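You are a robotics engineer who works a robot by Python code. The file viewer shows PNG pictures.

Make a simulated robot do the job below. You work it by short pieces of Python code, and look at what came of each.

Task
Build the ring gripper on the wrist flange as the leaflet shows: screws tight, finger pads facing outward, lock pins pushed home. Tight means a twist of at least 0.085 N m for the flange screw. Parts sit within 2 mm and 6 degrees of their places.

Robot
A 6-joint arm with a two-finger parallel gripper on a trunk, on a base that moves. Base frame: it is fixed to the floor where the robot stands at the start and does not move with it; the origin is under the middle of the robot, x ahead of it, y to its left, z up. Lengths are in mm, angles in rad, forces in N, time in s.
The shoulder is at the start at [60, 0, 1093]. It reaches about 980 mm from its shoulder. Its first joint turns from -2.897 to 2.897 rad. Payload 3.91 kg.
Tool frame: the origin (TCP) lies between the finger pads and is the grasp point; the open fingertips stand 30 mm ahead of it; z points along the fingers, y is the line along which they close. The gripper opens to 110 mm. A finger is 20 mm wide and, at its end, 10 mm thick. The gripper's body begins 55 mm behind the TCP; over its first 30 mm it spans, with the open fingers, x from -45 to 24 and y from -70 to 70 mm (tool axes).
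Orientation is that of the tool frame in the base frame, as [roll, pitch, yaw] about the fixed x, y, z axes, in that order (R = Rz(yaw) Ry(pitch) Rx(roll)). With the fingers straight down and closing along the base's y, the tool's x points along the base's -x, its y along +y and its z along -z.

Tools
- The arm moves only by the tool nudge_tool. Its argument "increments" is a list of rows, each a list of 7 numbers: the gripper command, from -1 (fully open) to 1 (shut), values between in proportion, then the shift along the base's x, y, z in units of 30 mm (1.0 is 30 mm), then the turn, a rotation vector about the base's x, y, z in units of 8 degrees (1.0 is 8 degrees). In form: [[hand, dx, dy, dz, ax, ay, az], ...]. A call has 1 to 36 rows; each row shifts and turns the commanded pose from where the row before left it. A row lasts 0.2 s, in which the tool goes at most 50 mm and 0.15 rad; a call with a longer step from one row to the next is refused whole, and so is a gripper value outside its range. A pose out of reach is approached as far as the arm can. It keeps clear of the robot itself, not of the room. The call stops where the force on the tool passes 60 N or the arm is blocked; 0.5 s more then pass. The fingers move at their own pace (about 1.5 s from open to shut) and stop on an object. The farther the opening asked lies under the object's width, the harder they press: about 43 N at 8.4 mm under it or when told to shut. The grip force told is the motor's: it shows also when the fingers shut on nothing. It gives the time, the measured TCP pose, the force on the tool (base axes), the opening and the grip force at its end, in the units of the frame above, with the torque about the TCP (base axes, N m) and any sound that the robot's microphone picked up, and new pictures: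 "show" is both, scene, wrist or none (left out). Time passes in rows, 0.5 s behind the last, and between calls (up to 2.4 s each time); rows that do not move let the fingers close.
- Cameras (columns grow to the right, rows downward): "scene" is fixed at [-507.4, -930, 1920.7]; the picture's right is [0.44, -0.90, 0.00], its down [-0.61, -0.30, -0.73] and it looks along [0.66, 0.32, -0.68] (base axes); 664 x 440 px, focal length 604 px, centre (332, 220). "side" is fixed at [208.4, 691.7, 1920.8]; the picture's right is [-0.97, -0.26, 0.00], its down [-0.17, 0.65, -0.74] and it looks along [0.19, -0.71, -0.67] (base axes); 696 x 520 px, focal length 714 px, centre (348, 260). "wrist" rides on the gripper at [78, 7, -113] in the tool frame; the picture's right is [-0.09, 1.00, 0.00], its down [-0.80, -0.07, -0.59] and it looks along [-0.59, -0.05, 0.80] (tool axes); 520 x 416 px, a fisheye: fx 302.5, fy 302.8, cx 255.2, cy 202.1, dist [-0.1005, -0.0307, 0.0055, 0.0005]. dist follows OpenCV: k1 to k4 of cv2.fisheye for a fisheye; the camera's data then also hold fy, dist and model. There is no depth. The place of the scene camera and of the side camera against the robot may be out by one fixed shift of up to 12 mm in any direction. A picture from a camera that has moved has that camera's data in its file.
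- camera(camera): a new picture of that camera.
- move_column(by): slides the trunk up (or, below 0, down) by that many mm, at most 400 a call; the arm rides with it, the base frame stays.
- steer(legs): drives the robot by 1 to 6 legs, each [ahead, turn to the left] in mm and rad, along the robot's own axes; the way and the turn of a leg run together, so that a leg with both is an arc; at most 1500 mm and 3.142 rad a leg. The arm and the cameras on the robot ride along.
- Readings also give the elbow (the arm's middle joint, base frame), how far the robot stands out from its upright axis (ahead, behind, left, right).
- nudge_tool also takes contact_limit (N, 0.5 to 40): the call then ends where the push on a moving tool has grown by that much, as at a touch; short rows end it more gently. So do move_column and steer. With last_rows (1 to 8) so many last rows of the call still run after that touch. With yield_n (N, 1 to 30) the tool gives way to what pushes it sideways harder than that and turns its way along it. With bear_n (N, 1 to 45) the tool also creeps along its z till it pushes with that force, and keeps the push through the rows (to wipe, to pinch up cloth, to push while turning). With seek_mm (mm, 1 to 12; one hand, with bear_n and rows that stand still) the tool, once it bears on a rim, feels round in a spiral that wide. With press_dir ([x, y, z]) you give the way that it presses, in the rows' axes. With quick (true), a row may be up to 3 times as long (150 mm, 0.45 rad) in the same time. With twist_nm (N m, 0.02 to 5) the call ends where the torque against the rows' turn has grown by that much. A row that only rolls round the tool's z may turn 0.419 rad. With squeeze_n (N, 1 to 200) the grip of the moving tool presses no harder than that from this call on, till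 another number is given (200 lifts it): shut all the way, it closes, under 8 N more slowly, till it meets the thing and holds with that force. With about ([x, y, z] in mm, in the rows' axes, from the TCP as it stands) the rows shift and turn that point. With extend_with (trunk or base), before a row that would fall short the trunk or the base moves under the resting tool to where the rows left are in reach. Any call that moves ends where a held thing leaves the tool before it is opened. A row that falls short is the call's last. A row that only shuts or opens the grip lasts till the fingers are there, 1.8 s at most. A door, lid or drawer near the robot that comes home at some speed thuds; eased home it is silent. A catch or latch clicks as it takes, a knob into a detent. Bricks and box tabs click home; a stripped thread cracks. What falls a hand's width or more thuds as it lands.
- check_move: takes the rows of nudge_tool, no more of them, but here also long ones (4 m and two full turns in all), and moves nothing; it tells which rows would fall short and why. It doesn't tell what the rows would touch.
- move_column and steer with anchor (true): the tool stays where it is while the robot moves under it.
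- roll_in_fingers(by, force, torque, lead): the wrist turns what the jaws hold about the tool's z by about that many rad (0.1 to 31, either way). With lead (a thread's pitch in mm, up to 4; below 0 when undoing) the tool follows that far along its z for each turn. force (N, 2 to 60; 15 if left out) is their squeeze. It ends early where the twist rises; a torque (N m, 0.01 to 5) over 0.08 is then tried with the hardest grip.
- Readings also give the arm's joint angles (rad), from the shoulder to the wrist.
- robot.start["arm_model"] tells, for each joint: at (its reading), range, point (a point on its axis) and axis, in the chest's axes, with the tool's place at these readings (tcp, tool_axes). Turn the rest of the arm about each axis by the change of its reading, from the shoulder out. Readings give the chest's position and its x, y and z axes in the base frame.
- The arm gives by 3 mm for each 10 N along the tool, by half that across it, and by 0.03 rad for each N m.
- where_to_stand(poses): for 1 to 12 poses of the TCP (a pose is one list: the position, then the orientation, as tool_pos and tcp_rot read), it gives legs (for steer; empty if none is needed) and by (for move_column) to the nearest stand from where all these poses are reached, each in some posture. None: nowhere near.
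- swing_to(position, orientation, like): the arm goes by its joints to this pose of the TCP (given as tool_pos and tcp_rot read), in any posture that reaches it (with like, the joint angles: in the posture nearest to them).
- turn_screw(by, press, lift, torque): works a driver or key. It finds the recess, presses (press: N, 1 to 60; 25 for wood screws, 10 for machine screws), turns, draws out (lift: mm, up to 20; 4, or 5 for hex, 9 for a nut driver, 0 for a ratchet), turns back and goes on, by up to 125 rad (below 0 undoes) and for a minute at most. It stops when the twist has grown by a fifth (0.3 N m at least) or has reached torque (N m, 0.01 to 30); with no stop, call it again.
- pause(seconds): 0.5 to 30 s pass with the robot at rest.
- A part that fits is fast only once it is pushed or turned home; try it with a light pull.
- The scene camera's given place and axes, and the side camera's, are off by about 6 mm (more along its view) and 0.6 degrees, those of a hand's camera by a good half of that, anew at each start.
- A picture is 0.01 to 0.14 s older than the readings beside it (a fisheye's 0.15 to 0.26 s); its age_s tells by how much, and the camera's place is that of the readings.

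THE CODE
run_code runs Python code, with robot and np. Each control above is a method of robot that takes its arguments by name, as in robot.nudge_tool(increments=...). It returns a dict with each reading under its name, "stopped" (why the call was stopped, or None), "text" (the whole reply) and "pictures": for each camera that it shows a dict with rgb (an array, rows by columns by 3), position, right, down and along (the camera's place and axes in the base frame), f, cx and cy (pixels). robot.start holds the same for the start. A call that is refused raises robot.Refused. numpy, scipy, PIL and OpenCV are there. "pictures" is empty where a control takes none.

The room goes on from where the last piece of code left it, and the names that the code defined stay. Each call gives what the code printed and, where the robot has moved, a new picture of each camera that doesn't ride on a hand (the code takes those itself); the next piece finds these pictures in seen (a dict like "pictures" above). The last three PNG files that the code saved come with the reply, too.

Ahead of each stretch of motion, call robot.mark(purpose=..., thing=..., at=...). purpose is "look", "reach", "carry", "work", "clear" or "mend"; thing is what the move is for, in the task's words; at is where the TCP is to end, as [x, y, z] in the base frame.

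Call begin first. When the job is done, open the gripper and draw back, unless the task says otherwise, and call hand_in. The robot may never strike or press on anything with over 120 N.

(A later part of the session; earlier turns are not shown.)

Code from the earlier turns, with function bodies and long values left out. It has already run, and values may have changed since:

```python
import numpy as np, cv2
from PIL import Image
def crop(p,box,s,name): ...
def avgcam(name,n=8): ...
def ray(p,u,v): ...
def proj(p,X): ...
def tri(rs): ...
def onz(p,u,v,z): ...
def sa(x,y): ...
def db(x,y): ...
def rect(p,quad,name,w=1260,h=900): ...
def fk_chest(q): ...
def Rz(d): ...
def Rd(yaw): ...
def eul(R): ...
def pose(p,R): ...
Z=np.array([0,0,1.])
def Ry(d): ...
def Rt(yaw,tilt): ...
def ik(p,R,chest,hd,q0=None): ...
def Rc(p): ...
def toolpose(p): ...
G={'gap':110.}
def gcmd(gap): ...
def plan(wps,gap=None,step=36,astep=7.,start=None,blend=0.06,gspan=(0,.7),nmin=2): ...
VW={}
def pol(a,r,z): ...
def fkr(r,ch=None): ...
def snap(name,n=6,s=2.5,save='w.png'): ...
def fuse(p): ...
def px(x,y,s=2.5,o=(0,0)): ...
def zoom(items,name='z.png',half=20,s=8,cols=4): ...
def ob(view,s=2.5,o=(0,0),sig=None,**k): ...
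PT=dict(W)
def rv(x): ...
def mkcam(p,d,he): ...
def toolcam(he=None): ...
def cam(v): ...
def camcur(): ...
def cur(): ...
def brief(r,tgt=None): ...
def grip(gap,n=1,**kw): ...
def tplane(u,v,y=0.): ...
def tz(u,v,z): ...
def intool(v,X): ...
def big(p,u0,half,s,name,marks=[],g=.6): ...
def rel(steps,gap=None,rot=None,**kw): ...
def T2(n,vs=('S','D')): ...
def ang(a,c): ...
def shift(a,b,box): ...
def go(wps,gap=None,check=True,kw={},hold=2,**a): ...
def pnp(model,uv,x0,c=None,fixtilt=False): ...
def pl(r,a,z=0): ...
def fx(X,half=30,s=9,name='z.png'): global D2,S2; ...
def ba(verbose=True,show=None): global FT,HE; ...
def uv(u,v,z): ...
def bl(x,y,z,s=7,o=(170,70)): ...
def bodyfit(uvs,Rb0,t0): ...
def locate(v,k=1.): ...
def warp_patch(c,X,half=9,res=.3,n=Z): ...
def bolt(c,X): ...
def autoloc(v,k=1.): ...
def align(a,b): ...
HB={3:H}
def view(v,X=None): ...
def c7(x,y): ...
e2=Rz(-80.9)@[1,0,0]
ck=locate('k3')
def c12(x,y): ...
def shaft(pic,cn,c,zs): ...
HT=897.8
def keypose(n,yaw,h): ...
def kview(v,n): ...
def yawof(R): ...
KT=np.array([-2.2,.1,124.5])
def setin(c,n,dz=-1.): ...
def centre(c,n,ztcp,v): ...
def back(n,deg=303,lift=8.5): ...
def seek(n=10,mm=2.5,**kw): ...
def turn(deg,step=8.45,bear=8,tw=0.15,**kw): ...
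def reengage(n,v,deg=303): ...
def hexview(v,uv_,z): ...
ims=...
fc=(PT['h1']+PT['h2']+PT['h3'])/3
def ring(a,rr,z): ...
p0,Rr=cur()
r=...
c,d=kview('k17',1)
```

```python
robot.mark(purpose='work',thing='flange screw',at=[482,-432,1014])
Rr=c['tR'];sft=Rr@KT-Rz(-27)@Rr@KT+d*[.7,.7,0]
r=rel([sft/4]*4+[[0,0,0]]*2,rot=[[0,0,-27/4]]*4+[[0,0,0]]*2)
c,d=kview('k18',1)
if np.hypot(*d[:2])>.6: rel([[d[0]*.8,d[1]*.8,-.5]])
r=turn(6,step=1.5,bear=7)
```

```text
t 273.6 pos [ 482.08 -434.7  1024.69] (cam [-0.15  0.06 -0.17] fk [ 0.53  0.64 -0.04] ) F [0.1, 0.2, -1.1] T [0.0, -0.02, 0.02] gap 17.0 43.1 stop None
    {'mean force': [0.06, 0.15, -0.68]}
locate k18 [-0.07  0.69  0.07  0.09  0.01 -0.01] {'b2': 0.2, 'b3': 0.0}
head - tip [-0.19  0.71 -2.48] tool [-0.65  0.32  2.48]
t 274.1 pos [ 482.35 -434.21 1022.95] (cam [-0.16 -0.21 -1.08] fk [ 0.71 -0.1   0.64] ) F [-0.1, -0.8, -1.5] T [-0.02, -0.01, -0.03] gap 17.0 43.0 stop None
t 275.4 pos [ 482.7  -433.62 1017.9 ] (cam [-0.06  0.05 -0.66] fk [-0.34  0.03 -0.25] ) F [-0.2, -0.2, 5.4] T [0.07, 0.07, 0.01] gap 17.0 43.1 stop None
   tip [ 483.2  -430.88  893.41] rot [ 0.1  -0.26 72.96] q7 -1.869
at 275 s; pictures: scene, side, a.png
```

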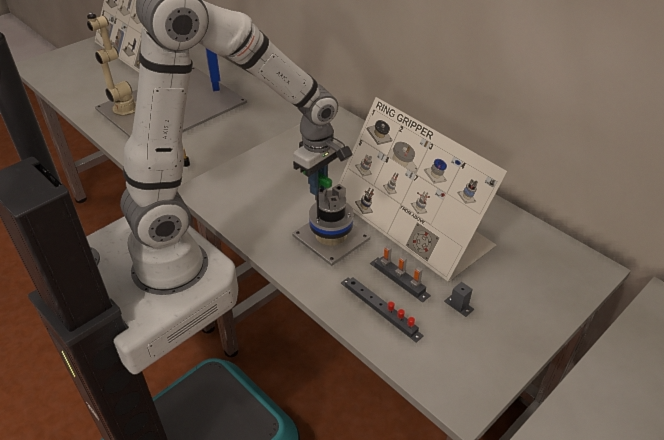

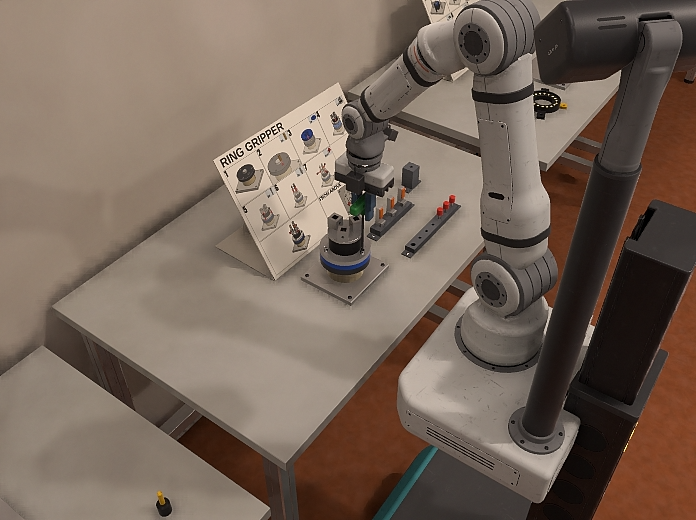

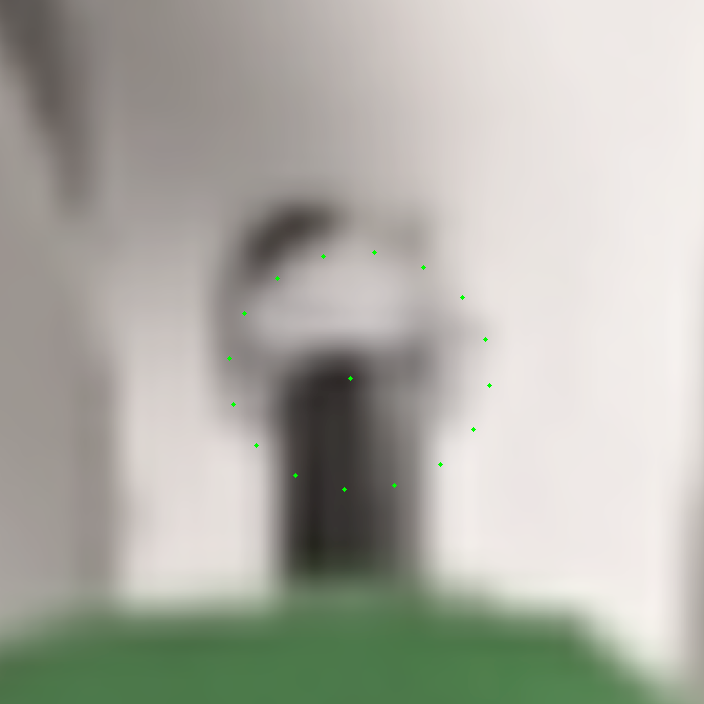

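```python
HB[1]=np.array([482.7,-430.5,888.])
r=turn(258,tw=.08)
for i in range(2):
    if r['stopped'] or not reengage(1,'k19_%d'%i): break
    r=turn(303,tw=.08)
```

```text
t 282.0 pos [ 485.99 -430.45 1017.24] (cam [-0.09  0.23 -0.25] fk [ 0.58 -1.08  0.89] ) F [-0.1, 0.4, 5.2] T [0.0, 0.07, -0.08] gap 17.0 43.0 stop None
   tip [ 483.5  -430.32  892.74] rot [ -0.01  -0.13 175.25] q7 2.649
t 285.6 pos [ 485.67 -432.33 1023.19] (cam [-0.36 -0.66 -0.85] fk [ 0.43 -0.27  0.04] ) F [0.7, 0.1, -0.4] T [0.01, -0.01, 0.01] gap 17.0 42.5 stop None
    {'mean force': [-0.17, 0.15, -0.3]}
locate k19_0 [-0.12 -0.18 -0.02 -0.02  0.02  0.02] {'b2': 0.1, 'b4': 0.1}
head - tip [-1.18 -0.31 -0.88] tool [-0.28  1.18  0.89]
t 286.3 pos [ 485.11 -433.18 1022.49] (cam [-0.22  0.26  0.67] fk [ 0.32 -0.34  0.42] ) F [0.3, -0.2, -0.2] T [0.01, 0.01, -0.03] gap 17.0 42.9 stop None
t 287.3 pos [ 484.97 -433.27 1016.87] (cam [-0.5  -0.04 -0.15] fk [ 0.06 -0.33  0.32] ) F [0.4, -1.2, 5.6] T [-0.05, 0.02, 0.0] gap 17.0 42.7 stop None
    {'mean force': [0.34, -0.43, 1.19]}
engaged True 1016.869949682316 1017.2382984021409
t 295.0 pos [ 484.87 -430.86 1016.22] (cam [ 0.19 -0.12 -0.84] fk [ 0.18 -0.75  0.46] ) F [0.0, -0.2, 7.3] T [0.0, -0.07, 0.03] gap 17.0 42.3 stop None
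   tip [ 483.1  -430.48  891.72] rot [ -0.15   0.19 175.28] q7 2.639
t 298.6 pos [ 484.2  -432.79 1021.58] (cam [ 0.89 -0.24  0.07] fk [0.01 0.05 0.41] ) F [-0.1, -0.4, -0.8] T [-0.01, 0.0, 0.02] gap 17.0 43.3 stop None
    {'mean force': [0.08, -0.19, -0.69]}
locate k19_1 [-0.29 -0.16 -0.03 -0.02  0.04  0.07] {'b2': 0.3, 'b4': 0.3}
head - tip [0.29 0.2  0.75] tool [-0.05 -0.35 -0.75]
t 299.7 pos [ 483.52 -432.86 1016.3 ] (cam [-0.51 -0.03 -0.8 ] fk [ 0.43 -0.03  0.6 ] ) F [-0.7, 0.2, 9.3] T [0.01, 0.08, -0.02] gap 17.0 42.7 stop None
    {'mean force': [0.22, -0.33, 1.12]}
engaged True 1016.301698866439 1016.2234909929911
t 307.3 pos [ 485.6  -430.59 1015.5 ] (cam [-0.07 -0.69 -0.58] fk [-0.24 -0.31  0.48] ) F [0.1, 0.7, 7.4] T [0.01, -0.03, 0.02] gap 17.0 43.0 stop None
   tip [ 483.24 -430.85  891.  ] rot [  0.16  -0.06 175.06] q7 2.655
at 307 s; pictures: scene, side, a.png
```

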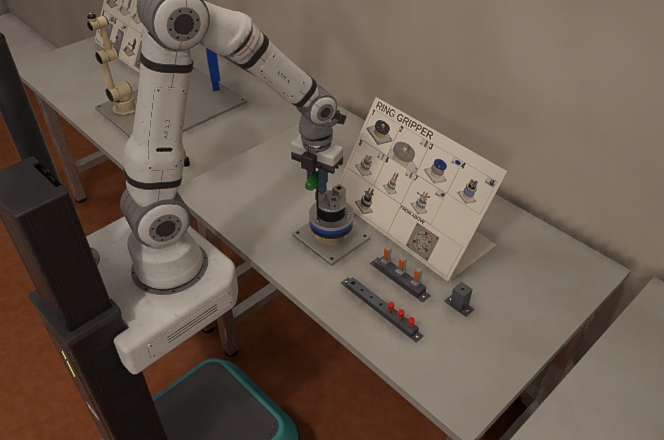

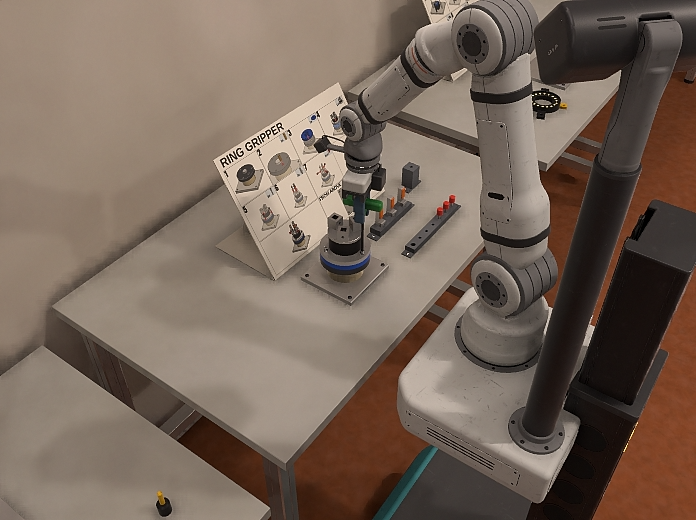

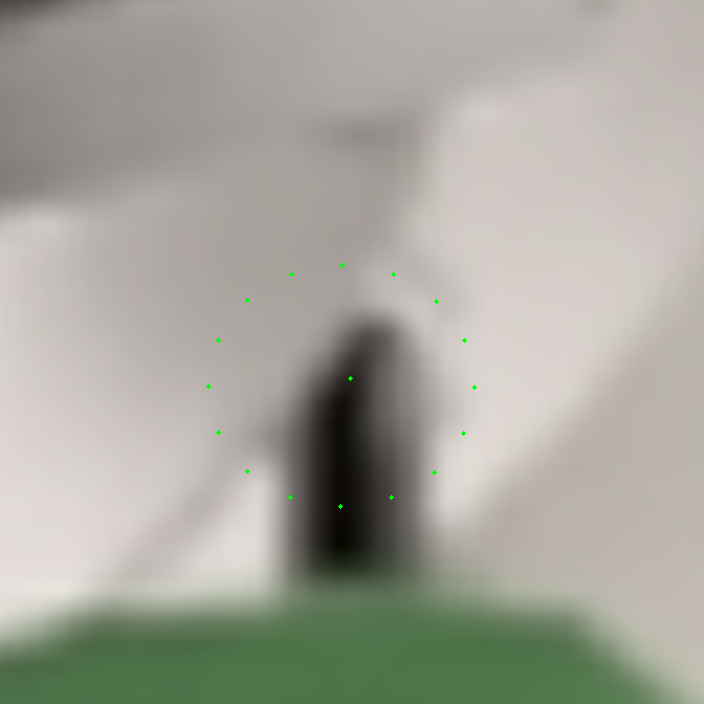

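```python
if reengage(1,'k20'): r=turn(303,tw=.08)
if not r['stopped'] and reengage(1,'k21'):
    for i in range(2):
        r=turn(151,step=4.2,tw=.08)
        if r['stopped']: break
```

```text
t 311.1 pos [ 484.01 -432.69 1020.87] (cam [ 0.13 -0.94 -0.61] fk [ 0.48 -0.15  0.88] ) F [0.0, 0.9, -0.4] T [-0.01, 0.0, 0.0] gap 17.0 42.8 stop None
    {'mean force': [0.11, 0.12, -0.39]}
locate k20 [-0.32  0.04 -0.2   0.    0.06 -0.01] {'b2': 0.1, 'b4': 0.2}
head - tip [ 0.3  -0.17  1.62] tool [ 0.29 -0.19 -1.62]
t 312.1 pos [ 483.78 -432.76 1015.03] (cam [ 0.09 -0.12 -0.81] fk [0.5  0.16 0.24] ) F [-0.5, 0.2, 6.0] T [-0.02, 0.04, 0.0] gap 17.0 43.4 stop None
    {'mean force': [0.26, -0.28, 1.38]}
engaged True 1015.0288829668226 1015.499992385386
t 319.8 pos [ 485.54 -431.02 1015.04] (cam [0.09 0.24 1.12] fk [-0.05 -0.16 -0.08] ) F [-0.6, -0.2, 4.4] T [-0.04, -0.06, 0.01] gap 17.0 43.1 stop None
   tip [ 483.27 -430.65  890.54] rot [ -0.13  -0.04 175.17] q7 2.644
t 323.5 pos [ 483.85 -433.68 1021.64] (cam [ 0.24 -0.08 -0.6 ] fk [ 0.21 -0.5   0.44] ) F [0.2, 0.6, -0.3] T [0.02, -0.02, 0.0] gap 17.0 43.1 stop None
    {'mean force': [0.13, 0.23, -0.7]}
locate k21 [-0.27  0.16  0.06  0.03  0.03  0.07] {'b2': 0.2, 'b4': 0.3}
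head - tip [-0.1   0.48  0.59] tool [-0.47 -0.14 -0.59]
t 324.5 pos [ 483.68 -433.42 1014.65] (cam [0.9  0.83 0.65] fk [-0.32 -0.26 -0.4 ] ) F [-0.9, -0.1, 2.7] T [0.04, 0.08, 0.0] gap 17.0 43.1 stop None
    {'mean force': [-0.17, 0.0, 0.44]}
engaged True 1014.6457897872187 1015.0388971440316
t 332.2 pos [ 480.74 -428.08 1014.56] (cam [-0.5   1.35 -0.27] fk [ 0.05 -0.33  0.03] ) F [0.5, -1.6, 6.0] T [-0.09, 0.0, -0.01] gap 17.0 42.7 stop None
   tip [ 483.15 -430.62  890.09] rot [ -0.43  -0.55 -32.96] q7 0.01
t 339.5 pos [ 486.22 -430.64 1014.2 ] (cam [ 0.9   0.21 -0.07] fk [ 0.02 -0.25 -0.13] ) F [-0.8, 0.4, 1.1] T [0.01, -0.01, 0.0] gap 17.0 43.3 stop stopped in row 34: the torque grew by the amount asked; the commanded pose is now the measured one
    {'stopped in row 34': 'the torque grew by the amount asked; the commanded pose is now the measured one'}
   tip [ 483.29 -430.58  889.72] rot [  -0.34   -0.31 -168.76] q7 2.368
at 340 s; pictures: scene, side, a.png
```

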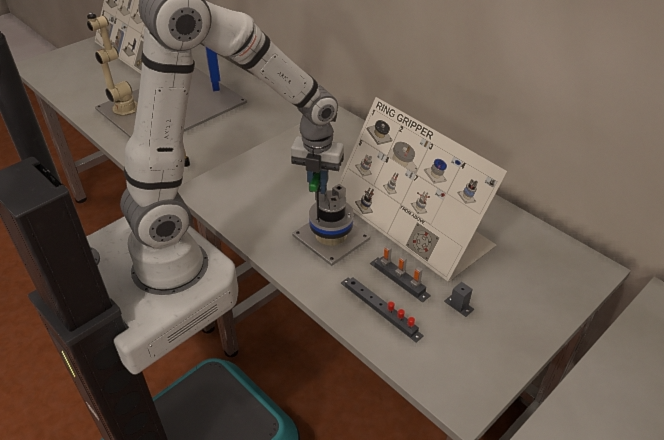

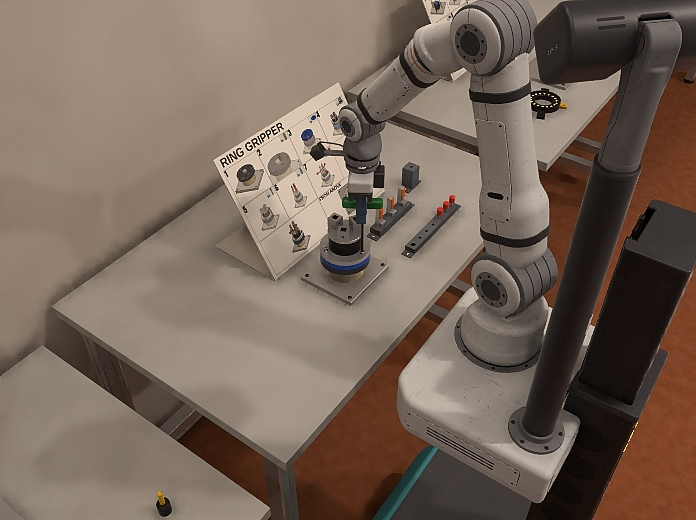

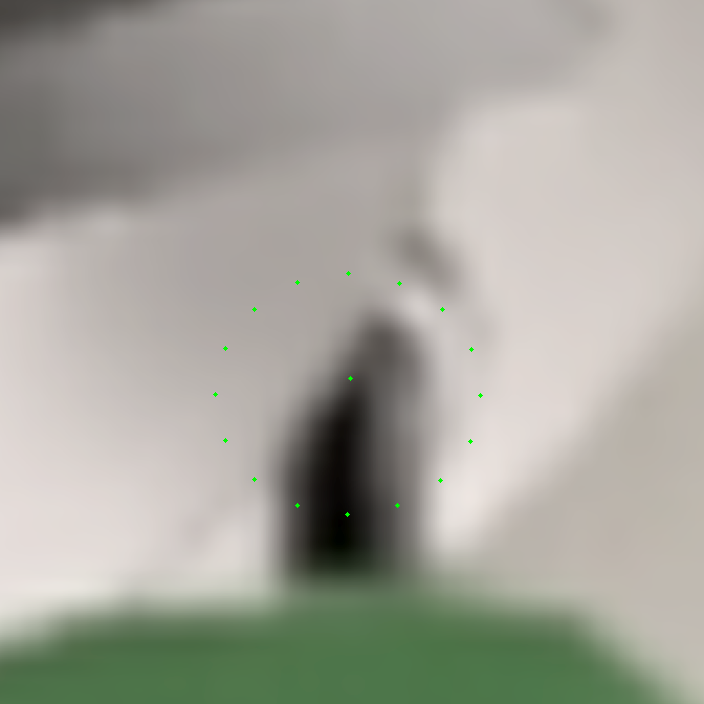

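```python
def tighten():
    r=turn(6,step=1.,tw=.2)
    for i in range(4):
        if r['stopped'] or r['wrist_torque'][2]>=.135: break
        r=turn(3,step=1.,tw=.2)
    return r
r=tighten()
```

```text
t 341.6 pos [ 486.03 -430.5  1013.87] (cam [ 1.19  0.62 -1.08] fk [-0.26 -0.52  0.55] ) F [-1.1, 0.1, 6.1] T [0.01, 0.01, 0.1] gap 17.0 43.4 stop None
   tip [ 483.28 -430.53  889.38] rot [  -0.15   -0.25 -174.44] q7 2.47
t 342.6 pos [ 486.55 -431.55 1013.61] (cam [ 0.49  0.21 -0.82] fk [-0.34 -0.26  0.53] ) F [-0.5, 1.2, 8.9] T [0.11, -0.09, 0.09] gap 17.0 43.0 stop None
   tip [ 483.66 -430.91  889.13] rot [  -0.39   -0.31 -177.63] q7 2.519
t 343.6 pos [ 486.41 -431.54 1013.7 ] (cam [ 0.25 -0.44 -0.72] fk [-0.05  0.11  0.52] ) F [-0.8, 1.6, 5.4] T [0.01, 0.02, 0.15] gap 17.0 42.8 stop None
   tip [ 483.67 -431.32  889.21] rot [ -0.14  -0.25 179.75] q7 2.567
at 344 s; pictures: scene, side
```

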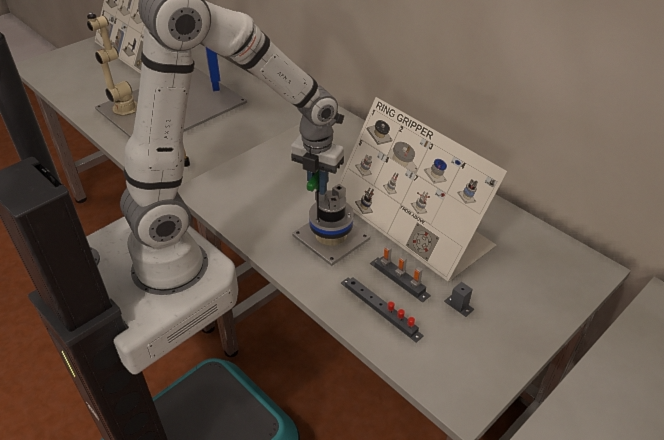

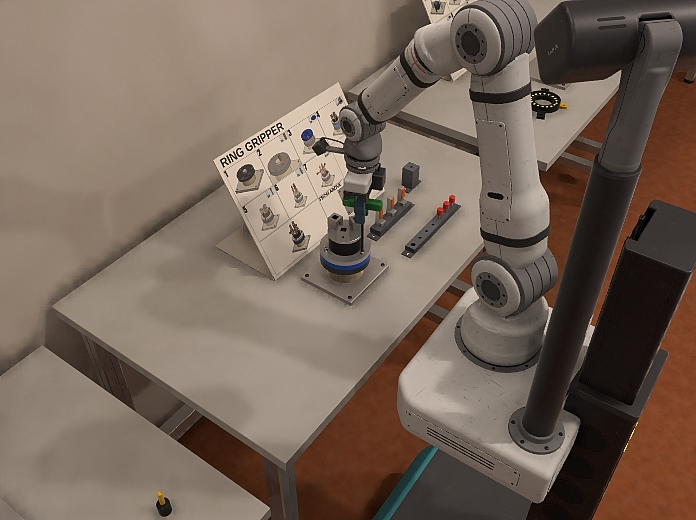

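```python
def torq(n=3):
    t=[G['r']['wrist_torque'][2]]
    for i in range(n):
        r=robot.pause(seconds=.5);t.append(r['wrist_torque'][2]);G['r']=r
    print('torque',t,np.mean(t));return np.mean(t)
r=turn(5,step=1.,tw=.2);torq()
print(np.std([0.0,-.02,.03,.01,-.02,.03,.04,-.01,0,.0,-.02,.02,.01,.03,-.02,-.03,.02]))
```

```text
t 344.9 pos [ 485.58 -430.65 1013.75] (cam [ 0.91 -0.13  0.3 ] fk [-1.32  0.68 -0.45] ) F [-0.9, 0.6, 8.3] T [0.02, 0.0, 0.18] gap 17.0 42.7 stop None
   tip [ 483.01 -430.37  889.26] rot [ -0.07  -0.18 174.92] q7 2.651
torque [0.18, 0.14, 0.14, 0.14] 0.15000000000000002
0.021160124410123472
at 346 s; pictures: scene, side
```

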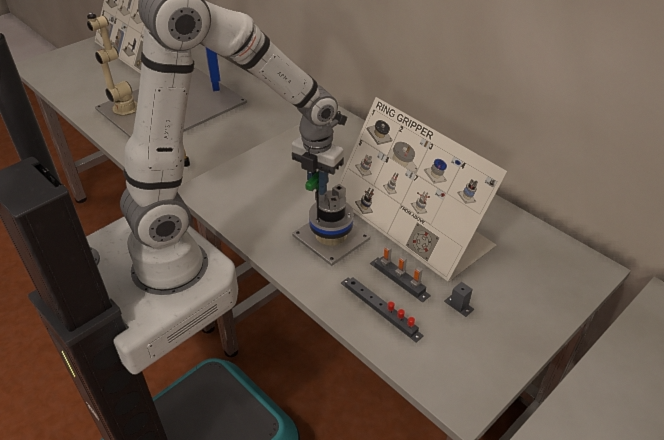

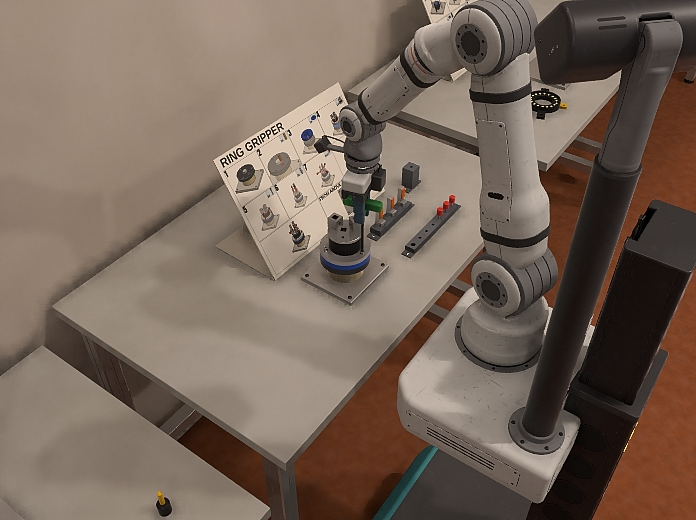

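```python
p0,Rr=cur()
robot.mark(purpose='carry',thing='hex key',at=keypose(3,102,HT+2)[0].tolist())
r=go([(p0+[0,0,2.5],Rz(2.5)@Rr),(p0+[0,0,20],Rz(3)@Rr)],step=14,blend=0,hold=0)
r=go([(ring(135,58,1036),Rd(-125)),(ring(99,62,1036),Rd(-50)),(ring(63,58,1036),Rd(25)),keypose(3,85,HT+9),keypose(3,102,HT+2.5)],astep=8.4)
c,d=kview('k22',3)
```

```text
t 347.6 pos [ 485.67 -430.69 1030.74] (cam [ 0.62 -0.01  1.  ] fk [ 0.05 -0.38 -0.15] ) F [0.2, -0.5, 0.3] T [-0.02, 0.03, 0.01] gap 17.0 43.3 stop None
   err [ 0.16  0.05 -3.19] [ 0.05  0.13 -0.65] q [0.236, 0.152, 0.0, 2.244, 0.0, 0.752, 2.616] chest [114.5, -206.3, 1092.1]
t 355.7 pos [ 563.59 -420.75 1025.5 ] (cam [ 0.22  0.16 -1.17] fk [-0.03 -0.81 -0.43] ) F [0.3, 0.6, -0.7] T [0.02, -0.01, 0.01] gap 17.0 43.2 stop None
   err [ 1.24 -1.02  0.7 ] [ 0.1  -0.13 -0.11] q [0.122, 0.288, 0.0, 2.068, 0.003, 0.785, -2.243] chest [114.5, -206.2, 1092.1]
    {'mean force': [-0.06, 0.66, -0.49]}
locate k22 [ 0.02 -0.12 -0.05 -0.01 -0.01  0.02] {'b2': 0.1, 'b4': 0.0}
head - tip [-1.55  0.96 -3.15] tool [-1.26  1.33  3.15]
at 356 s; pictures: scene, side, a.png
```

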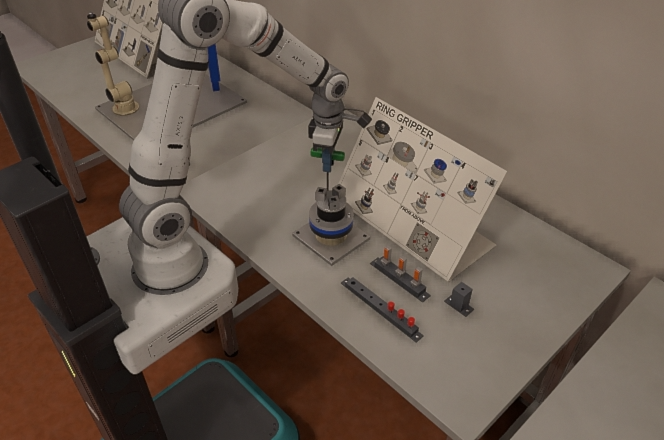

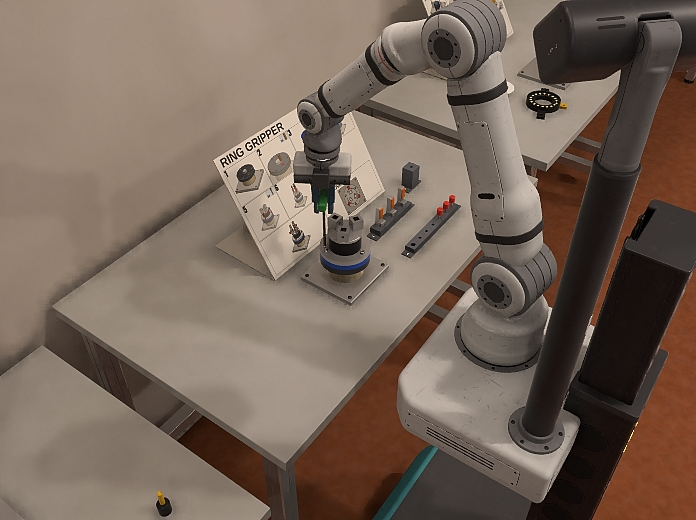

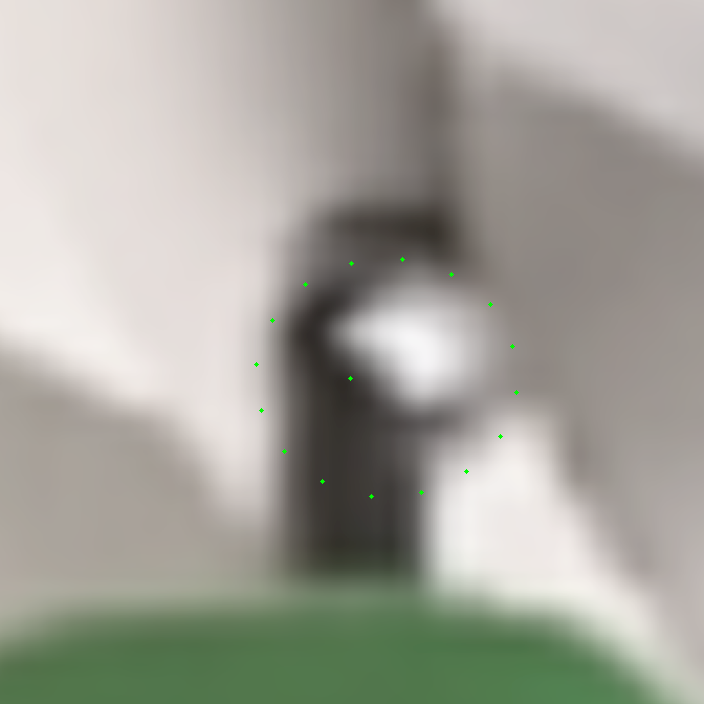

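```python
robot.mark(purpose='work',thing='flange screw',at=[562,-420,1014])
rel([[d[0]*.85,d[1]*.6,-2]])
r=turn(6,step=1.5,bear=7)
```

```text
t 356.2 pos [ 562.35 -420.98 1023.8 ] (cam [ 0.46  0.14 -0.65] fk [ 0.18 -0.12  0.75] ) F [0.5, 0.3, 0.0] T [-0.01, -0.01, -0.02] gap 17.0 43.0 stop None
t 357.5 pos [ 560.86 -420.89 1020.71] (cam [ 0.46  0.08 -0.  ] fk [-0.2  -0.37  0.21] ) F [0.2, 0.2, 5.2] T [-0.04, 0.03, 0.04] gap 17.0 42.8 stop None
   tip [ 561.48 -417.72  896.23] rot [-0.48 -0.41 95.94] q7 -2.154
at 357 s; pictures: scene, side
```

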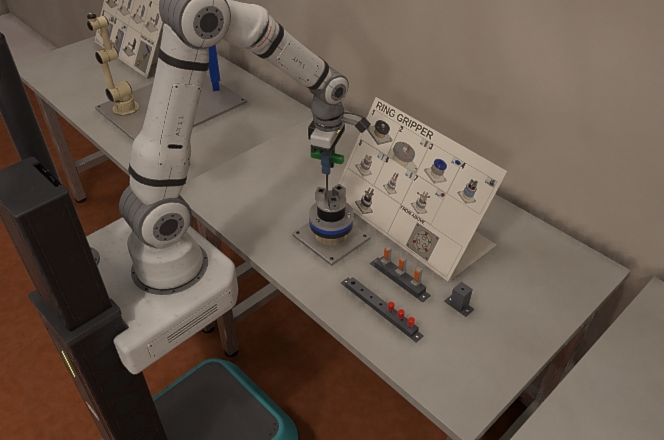

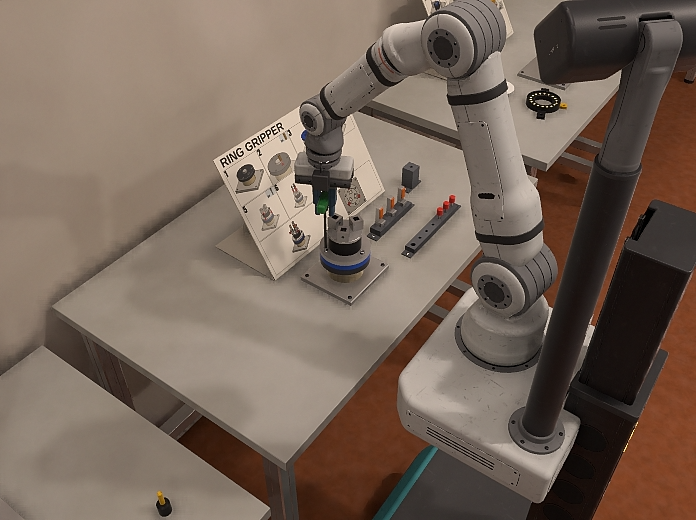

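```python
c,d=kview('k23',3)
r=turn(64,step=6,tw=.08)
```

```text
locate k23 [-0.53 -0.66 -0.1  -0.08  0.05  0.18] {'b2': 0.9, 'b4': 0.4}
head - tip [0.98 0.96 1.67] tool [-0.86 -1.09 -1.65]
t 360.1 pos [ 559.05 -418.23 1018.25] (cam [-0.76  0.38 -0.87] fk [ 0.61 -0.61  0.02] ) F [-0.1, 0.1, 9.0] T [-0.04, 0.04, 0.0] gap 17.0 42.8 stop None
   tip [ 560.94 -417.43  893.74] rot [-0.2   0.08 32.03] q7 -1.016
at 360 s; pictures: scene, side, a.png
```

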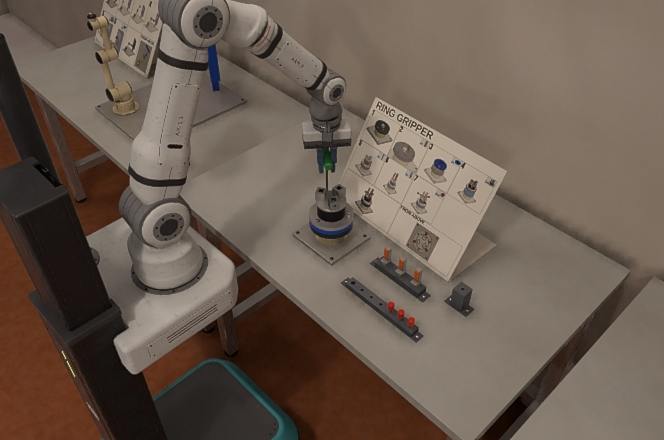

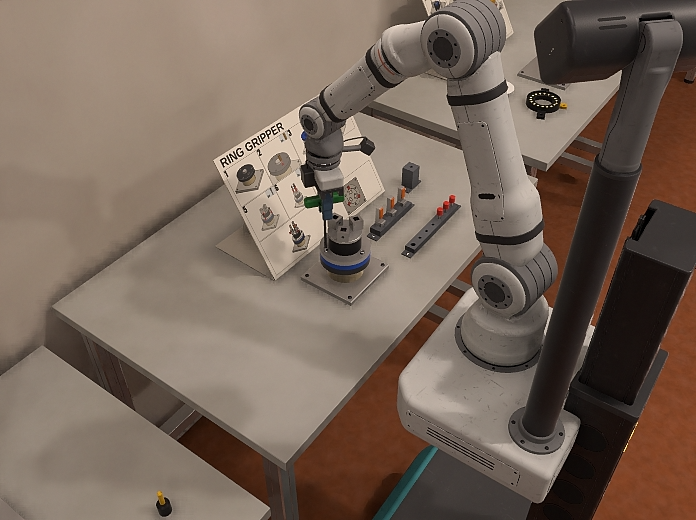

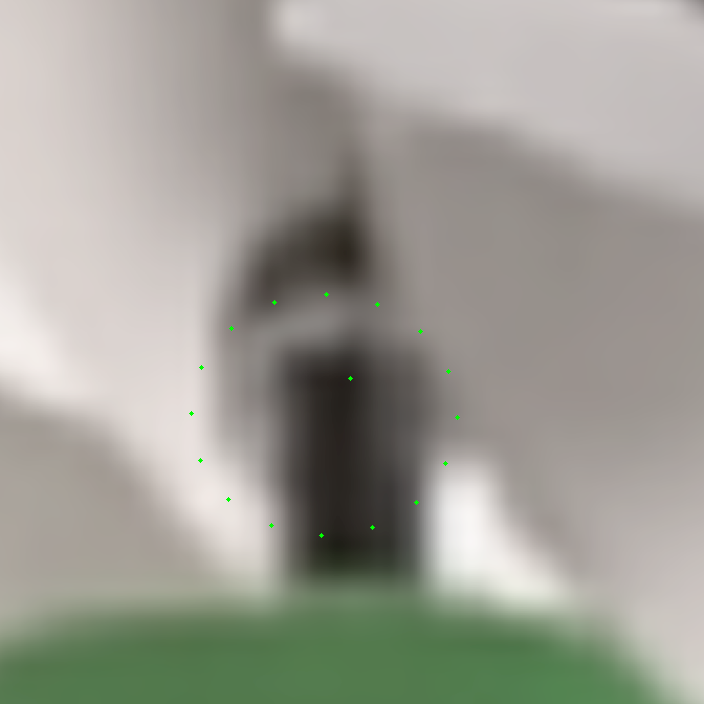

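```python
HB[3]=np.array([561.5,-417.7,888.])
r=turn(213,tw=.08);ok=True
for i in range(3):
    if r['stopped']: ok=False;break
    if not reengage(3,'k24_%d'%i): ok=False;break
    r=turn(303,tw=.08)
if ok and not r['stopped'] and reengage(3,'k25'):
    r=turn(190,tw=.08)
    if not r['stopped']: r=turn(113,step=4.2,tw=.08)
```

```text
t 365.8 pos [ 563.61 -417.18 1016.84] (cam [ 1.11  0.36 -1.3 ] fk [-0.29 -0.34  0.74] ) F [-0.2, -0.6, 8.1] T [-0.13, 0.08, 0.04] gap 17.0 42.7 stop None
   tip [ 561.63 -417.79  892.34] rot [  0.25   0.11 179.1 ] q7 2.709
t 369.5 pos [ 562.96 -419.1  1022.56] (cam [-0.2  -0.62  0.24] fk [-0.63 -0.58 -0.08] ) F [-0.3, -0.6, 0.5] T [-0.04, 0.0, 0.01] gap 17.0 42.4 stop None
    {'mean force': [0.04, 0.02, -0.48]}
locate k24_0 [ 0.37 -0.01 -0.25  0.01 -0.07 -0.  ] {'b2': 0.2, 'b4': 0.1}
head - tip [-0.77 -0.4  -0.01] tool [-0.06  0.86  0.  ]
t 369.8 pos [ 563.45 -419.05 1022.49] (cam [-0.63 -0.73  0.31] fk [ 0.28 -0.42 -0.11] ) F [0.7, -0.1, -0.3] T [0.0, 0.01, 0.01] gap 17.0 43.0 stop None
t 370.9 pos [ 562.77 -419.69 1017.23] (cam [ 0.26 -0.12  0.29] fk [0.81 0.23 0.14] ) F [-2.3, -0.6, 9.7] T [0.06, 0.09, 0.03] gap 17.0 43.3 stop None
    {'mean force': [-0.23, -0.13, 2.16]}
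engaged True 1017.231962177023 1016.8445574414055
t 378.6 pos [ 564.66 -417.7  1017.01] (cam [ 1.02 -0.34 -0.3 ] fk [ 0.34  0.04 -0.09] ) F [0.2, -0.3, 7.9] T [0.12, 0.02, 0.03] gap 17.0 43.6 stop None
   tip [ 562.35 -417.51  892.51] rot [ -0.11  -0.05 178.84] q7 2.704
t 382.3 pos [ 561.23 -418.94 1022.91] (cam [-0.26  0.2   0.27] fk [ 0.9  -0.13 -0.16] ) F [-0.4, 1.2, -0.3] T [0.0, -0.03, 0.01] gap 17.0 42.9 stop None
    {'mean force': [-0.15, 0.19, -0.72]}
locate k24_1 [ 0.17 -0.31 -0.26 -0.04 -0.03 -0.04] {'b2': 0.2, 'b4': 0.3}
head - tip [ 1.01 -0.57 -0.35] tool [ 1.02 -0.56  0.35]
t 382.9 pos [ 562.06 -420.59 1022.13] (cam [ 0.79 -0.12 -0.61] fk [ 0.67 -0.07 -0.37] ) F [0.2, -0.4, -1.0] T [-0.01, 0.02, -0.01] gap 17.0 42.6 stop None
t 383.9 pos [ 562.9  -420.73 1016.43] (cam [-0.41 -0.72 -0.18] fk [0.71 0.29 0.62] ) F [-0.1, 1.2, 6.0] T [0.07, 0.07, 0.01] gap 17.0 42.8 stop None
    {'mean force': [0.24, 0.18, 1.22]}
engaged True 1016.4327578058109 1017.0097947705909
t 391.5 pos [ 563.97 -418.02 1015.91] (cam [ 0.74  0.39 -0.43] fk [ 0.23  0.09 -0.35] ) F [0.4, 0.4, 7.8] T [0.09, -0.02, 0.04] gap 17.0 43.4 stop None
   tip [ 562.34 -417.8   891.41] rot [ -0.14   0.26 179.34] q7 2.691
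t 395.2 pos [ 563.03 -419.35 1022.24] (cam [ 0.04 -0.62 -0.43] fk [ 0.8  -0.34  0.28] ) F [-0.1, 0.1, 0.1] T [0.02, -0.01, -0.03] gap 17.0 43.1 stop None
    {'mean force': [-0.17, -0.21, -0.58]}
locate k24_2 [ 0.01 -0.1  -0.34 -0.   -0.02  0.01] {'b2': 0.3, 'b4': 0.2}
head - tip [-0.08 -0.32  0.39] tool [ 0.23  0.24 -0.39]
t 396.2 pos [ 563.18 -419.64 1016.1 ] (cam [ 0.65  0.45 -0.48] fk [ 0.43  0.01 -0.82] ) F [1.1, 0.6, 2.5] T [-0.02, 0.04, 0.0] gap 17.0 43.1 stop None
    {'mean force': [-0.08, -0.61, 1.18]}
engaged True 1016.097055223256 1015.9140107684916
t 403.8 pos [ 563.9  -417.21 1014.46] (cam [-0.06  0.39 -0.48] fk [ 0.06 -0.6   0.34] ) F [2.2, -0.4, 5.2] T [-0.08, -0.07, -0.02] gap 17.0 43.1 stop None
   tip [ 562.12 -417.08  889.95] rot [ -0.09   0.19 178.9 ] q7 2.7
t 407.6 pos [ 563.03 -418.47 1020.64] (cam [ 0.37 -0.29 -0.33] fk [0.65 0.32 0.17] ) F [-0.2, -0.5, -0.2] T [0.01, -0.02, 0.02] gap 17.0 42.9 stop None
    {'mean force': [0.11, -0.08, -0.49]}
locate k25 [-0.11  0.09 -0.27  0.02  0.01 -0.04] {'b2': 0.3, 'b4': 0.2}
head - tip [-0.22 -1.3   1.93] tool [ 0.99  0.87 -1.93]
t 408.1 pos [ 562.51 -420.05 1020.3 ] (cam [ 0.64 -0.04  0.28] fk [ 0.37  0.69 -0.38] ) F [0.5, 0.6, 0.0] T [0.0, 0.01, -0.02] gap 17.0 43.2 stop None
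t 409.1 pos [ 563.22 -419.54 1014.96] (cam [ 0.14 -0.51  0.03] fk [ 0.97 -0.13 -0.17] ) F [0.0, 0.6, 2.2] T [0.03, 0.01, 0.02] gap 17.0 43.3 stop None
    {'mean force': [0.17, 0.3, 2.31]}
engaged True 1014.9620208194991 1014.4598787245751
t 414.4 pos [ 560.3  -414.59 1014.23] (cam [ 0.58  0.25 -0.2 ] fk [ 0.21 -0.34 -0.07] ) F [0.8, -1.1, 5.8] T [-0.03, -0.08, 0.0] gap 17.0 43.3 stop None
   tip [ 561.64 -416.99  889.75] rot [  0.12  -0.24 -68.07] q7 0.737
t 419.8 pos [ 564.02 -416.36 1013.96] (cam [ 0.2  -0.01 -0.91] fk [0.31 0.05 0.07] ) F [-0.6, -0.6, 1.3] T [-0.01, -0.01, 0.01] gap 17.0 42.7 stop stopped in row 23: the torque grew by the amount asked; the commanded pose is now the measured one
    {'stopped in row 23': 'the torque grew by the amount asked; the commanded pose is now the measured one'}
   tip [ 562.09 -417.76  889.47] rot [   0.22   -0.05 -158.14] q7 2.313
at 420 s; pictures: scene, side, a.png
```

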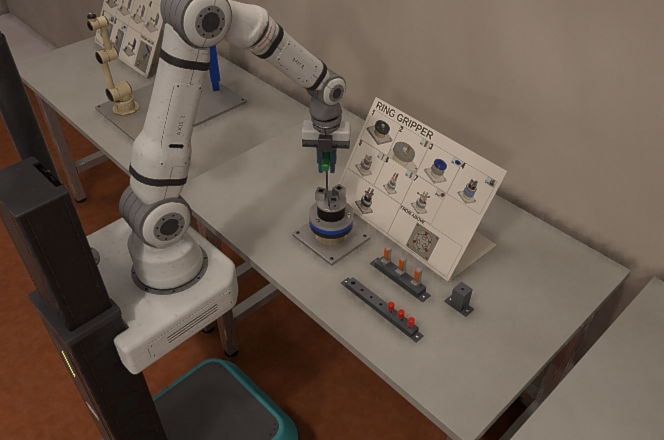

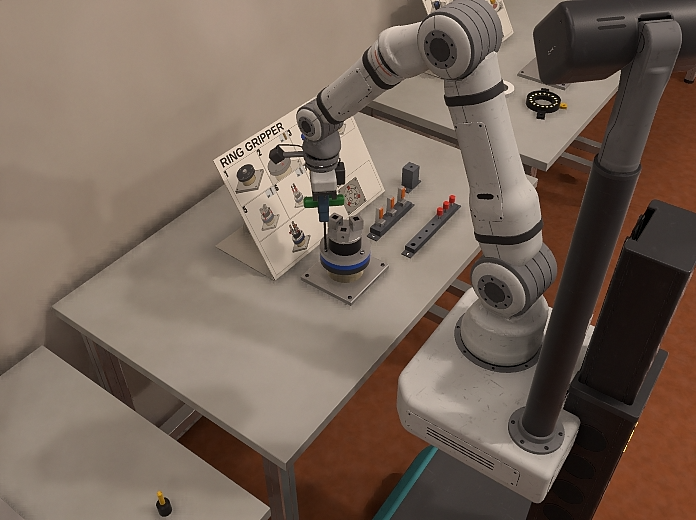

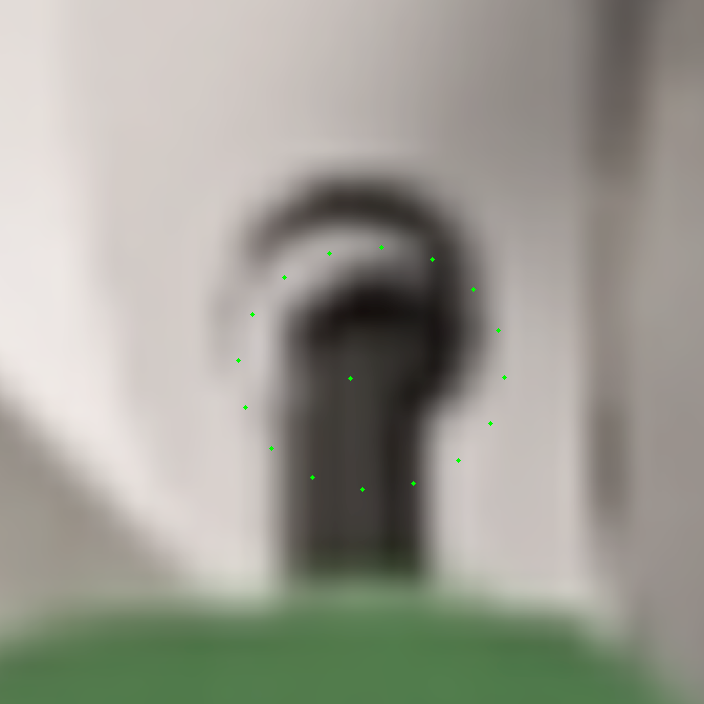

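```python
r=turn(17,step=1.5,tw=.24);tq=torq()
```

```text
t 424.8 pos [ 564.09 -417.71 1013.8 ] (cam [ 0.02 -0.89 -0.39] fk [ 0.37  0.79 -0.11] ) F [-1.1, 0.1, 8.2] T [0.06, 0.05, 0.2] gap 17.0 42.7 stop None
   tip [ 562.16 -417.98  889.29] rot [  -0.      0.12 -174.7 ] q7 2.594
torque [0.2, 0.16, 0.16, 0.16] 0.17
at 426 s; pictures: scene, side
```

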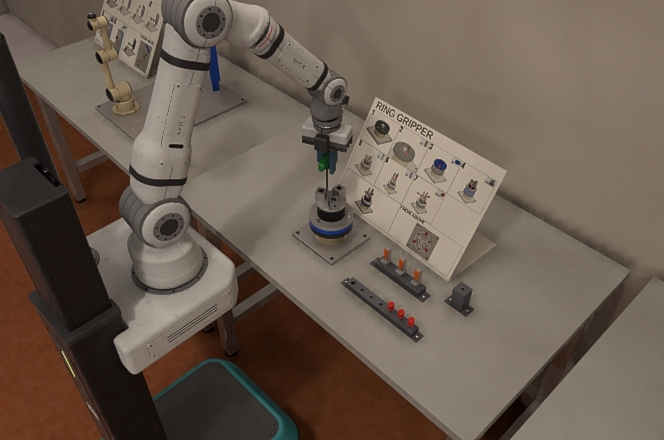

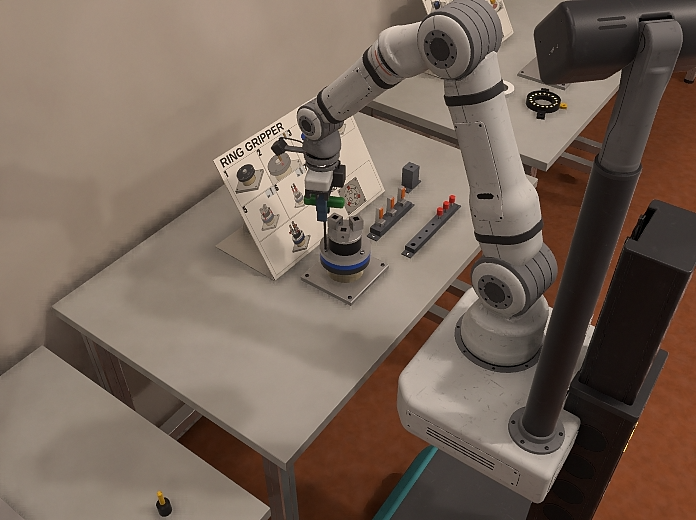

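```python
p0,Rr=cur();HT=894.
robot.mark(purpose='carry',thing='hex key',at=keypose(2,65,HT+2)[0].tolist())
r=go([(p0+[0,0,2.5],Rz(2.5)@Rr),(p0+[0,0,18],Rz(3)@Rr)],step=14,blend=0,hold=0)
r=go([(ring(15,58,1032),Rd(-125)),(ring(-21,62,1032),Rd(-62)),(ring(-57,58,1032),Rd(0)),keypose(2,50,HT+9),keypose(2,65.1,HT+2.5)],astep=8.4)
c,d=kview('k26',2)
robot.mark(purpose='work',thing='flange screw',at=[532,-494,1014])
assert np.hypot(*d[:2])<4
if np.hypot(*d[:2])>.6: rel([[d[0]*.8,d[1]*.8,-1.5]])
r=rel([[0,0,0]]*4,bear_n=7)
```

```text
t 427.6 pos [ 563.98 -417.75 1027.55] (cam [0.36 0.69 0.2 ] fk [0.22 0.17 0.56] ) F [-0.8, 0.4, -0.7] T [0.02, 0.03, 0.01] gap 17.0 42.7 stop None
   err [-0.56 -0.5  -4.05] [-0.39 -0.07 -0.84] q [0.112, 0.279, 0.0, 2.073, -0.005, 0.784, 2.566] chest [115.0, -205.7, 1092.6]
t 434.2 pos [ 532.17 -494.22 1022.43] (cam [-0.86  0.36 -0.87] fk [ 0.53 -0.08  0.3 ] ) F [-0.6, 1.4, -0.2] T [0.04, -0.02, 0.03] gap 17.0 43.1 stop None
   err [-0.24  0.21  1.43] [ 0.25 -0.23  0.15] q [0.302, 0.316, 0.0, 2.035, 0.01, 0.789, -1.789] chest [114.9, -205.6, 1092.6]
    {'mean force': [0.23, -0.12, -0.45]}
locate k26 [ 0.28 -0.24 -0.02 -0.04 -0.05  0.03] {'b2': 0.1, 'b3': 0.1}
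head - tip [-0.62 -0.45 -3.93] tool [0.69 0.39 3.92]
t 434.7 pos [ 531.45 -494.98 1020.67] (cam [-0.6   0.05 -0.55] fk [ 0.55 -0.13  0.52] ) F [-1.2, 0.3, -1.0] T [-0.02, 0.01, 0.02] gap 17.0 42.6 stop None
t 435.7 pos [ 531.52 -495.48 1014.04] (cam [ 0.51 -0.53 -0.27] fk [0.4  0.05 0.71] ) F [0.2, -0.1, 4.7] T [0.05, 0.0, -0.01] gap 17.0 43.1 stop None
    {'mean force': [0.06, 0.44, 0.4]}
at 436 s; pictures: scene, side, a.png
```

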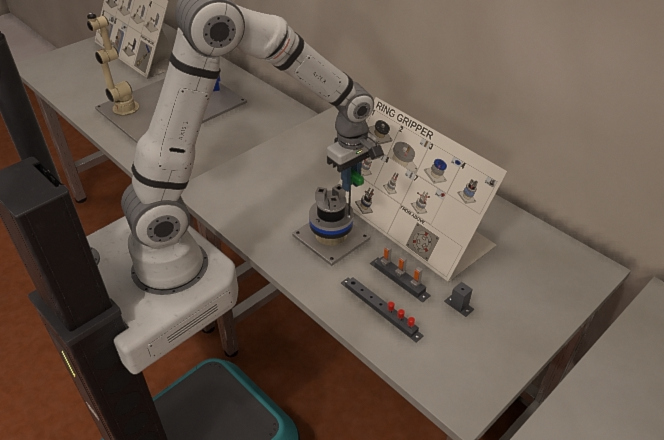

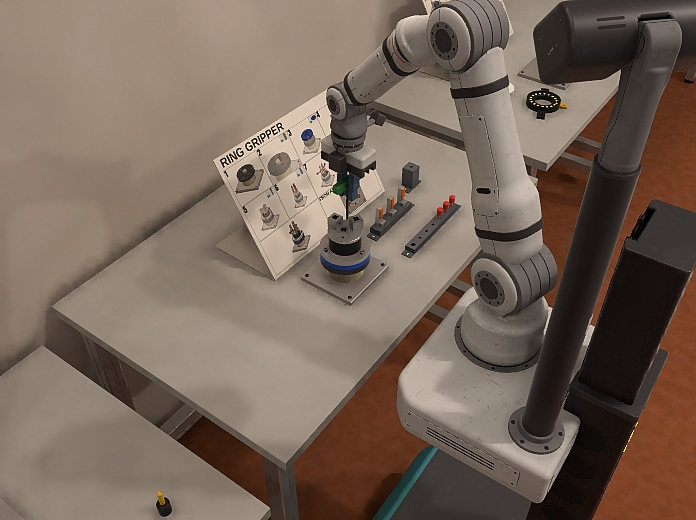

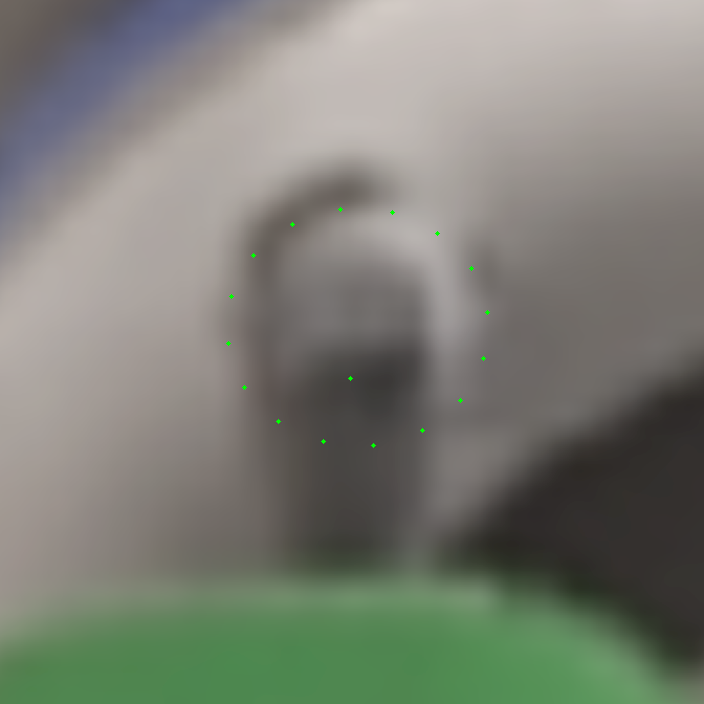

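```python
r=turn(13,step=1.5,tw=.24);tq=torq(1)
assert tq>.12
p0,Rr=cur();Rk=Rd(68.7)
KHo=ck['tp']+ck['tR']@[-1.5,.3,68.3];print(KHo,PT['keyhole'])
tg=KHo+7*Z-Rk@KT
robot.mark(purpose='carry',thing='hex key',at=[tg[0],tg[1],928])
r=go([(p0+[0,0,2.5],Rz(2.5)@Rr),(p0+[0,0,16],Rz(3)@Rr)],step=14,blend=0,hold=0)
r=go([(p0+40*e2+[-5,0,22],Rd(60)),(tg+[4,14,30],Rk),(tg,Rk)])
p=snap('k27');crop(p,(220,60,300,140),10,'a.png')
```

```text
t 439.8 pos [ 530.81 -494.42 1014.23] (cam [ 0.22 -0.16  0.15] fk [ 0.19 -0.06 -0.02] ) F [0.3, 0.7, 7.8] T [0.05, 0.1, 0.19] gap 17.0 42.6 stop None
   tip [ 532.98 -492.34  889.74] rot [-0.26 -0.36 52.65] q7 -1.571
torque [0.19, 0.16] 0.175
[ 450.37 -814.58  859.82] [ 450.5  -815.17  859.59]
t 441.4 pos [ 530.95 -493.95 1028.49] (cam [-0.46  0.46 -0.22] fk [ 0.61 -0.72  0.22] ) F [0.3, 0.2, -0.3] T [-0.03, -0.01, 0.01] gap 17.0 43.3 stop None
   err [ 0.1   0.47 -1.74] [-0.03  0.07 -0.41] q [0.304, 0.304, 0.0, 2.033, 0.009, 0.801, -1.613] chest [115.0, -205.6, 1092.6]
t 444.3 pos [ 451.76 -819.45  991.72] (cam [0.58 0.21 0.44] fk [ 0.08  0.03 -0.01] ) F [1.0, -0.3, 0.8] T [-0.04, -0.01, 0.01] gap 17.0 43.1 stop None
   err [ 2.1  -2.79  0.4 ] [-0.19  0.34  0.29] q [0.787, 0.805, 0.0, 1.271, -0.007, 1.066, -2.328] chest [114.9, -205.7, 1092.7]
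    {'mean force': [-0.31, -0.29, -0.63]}
at 444 s; pictures: scene, side, w.png, a.png
```

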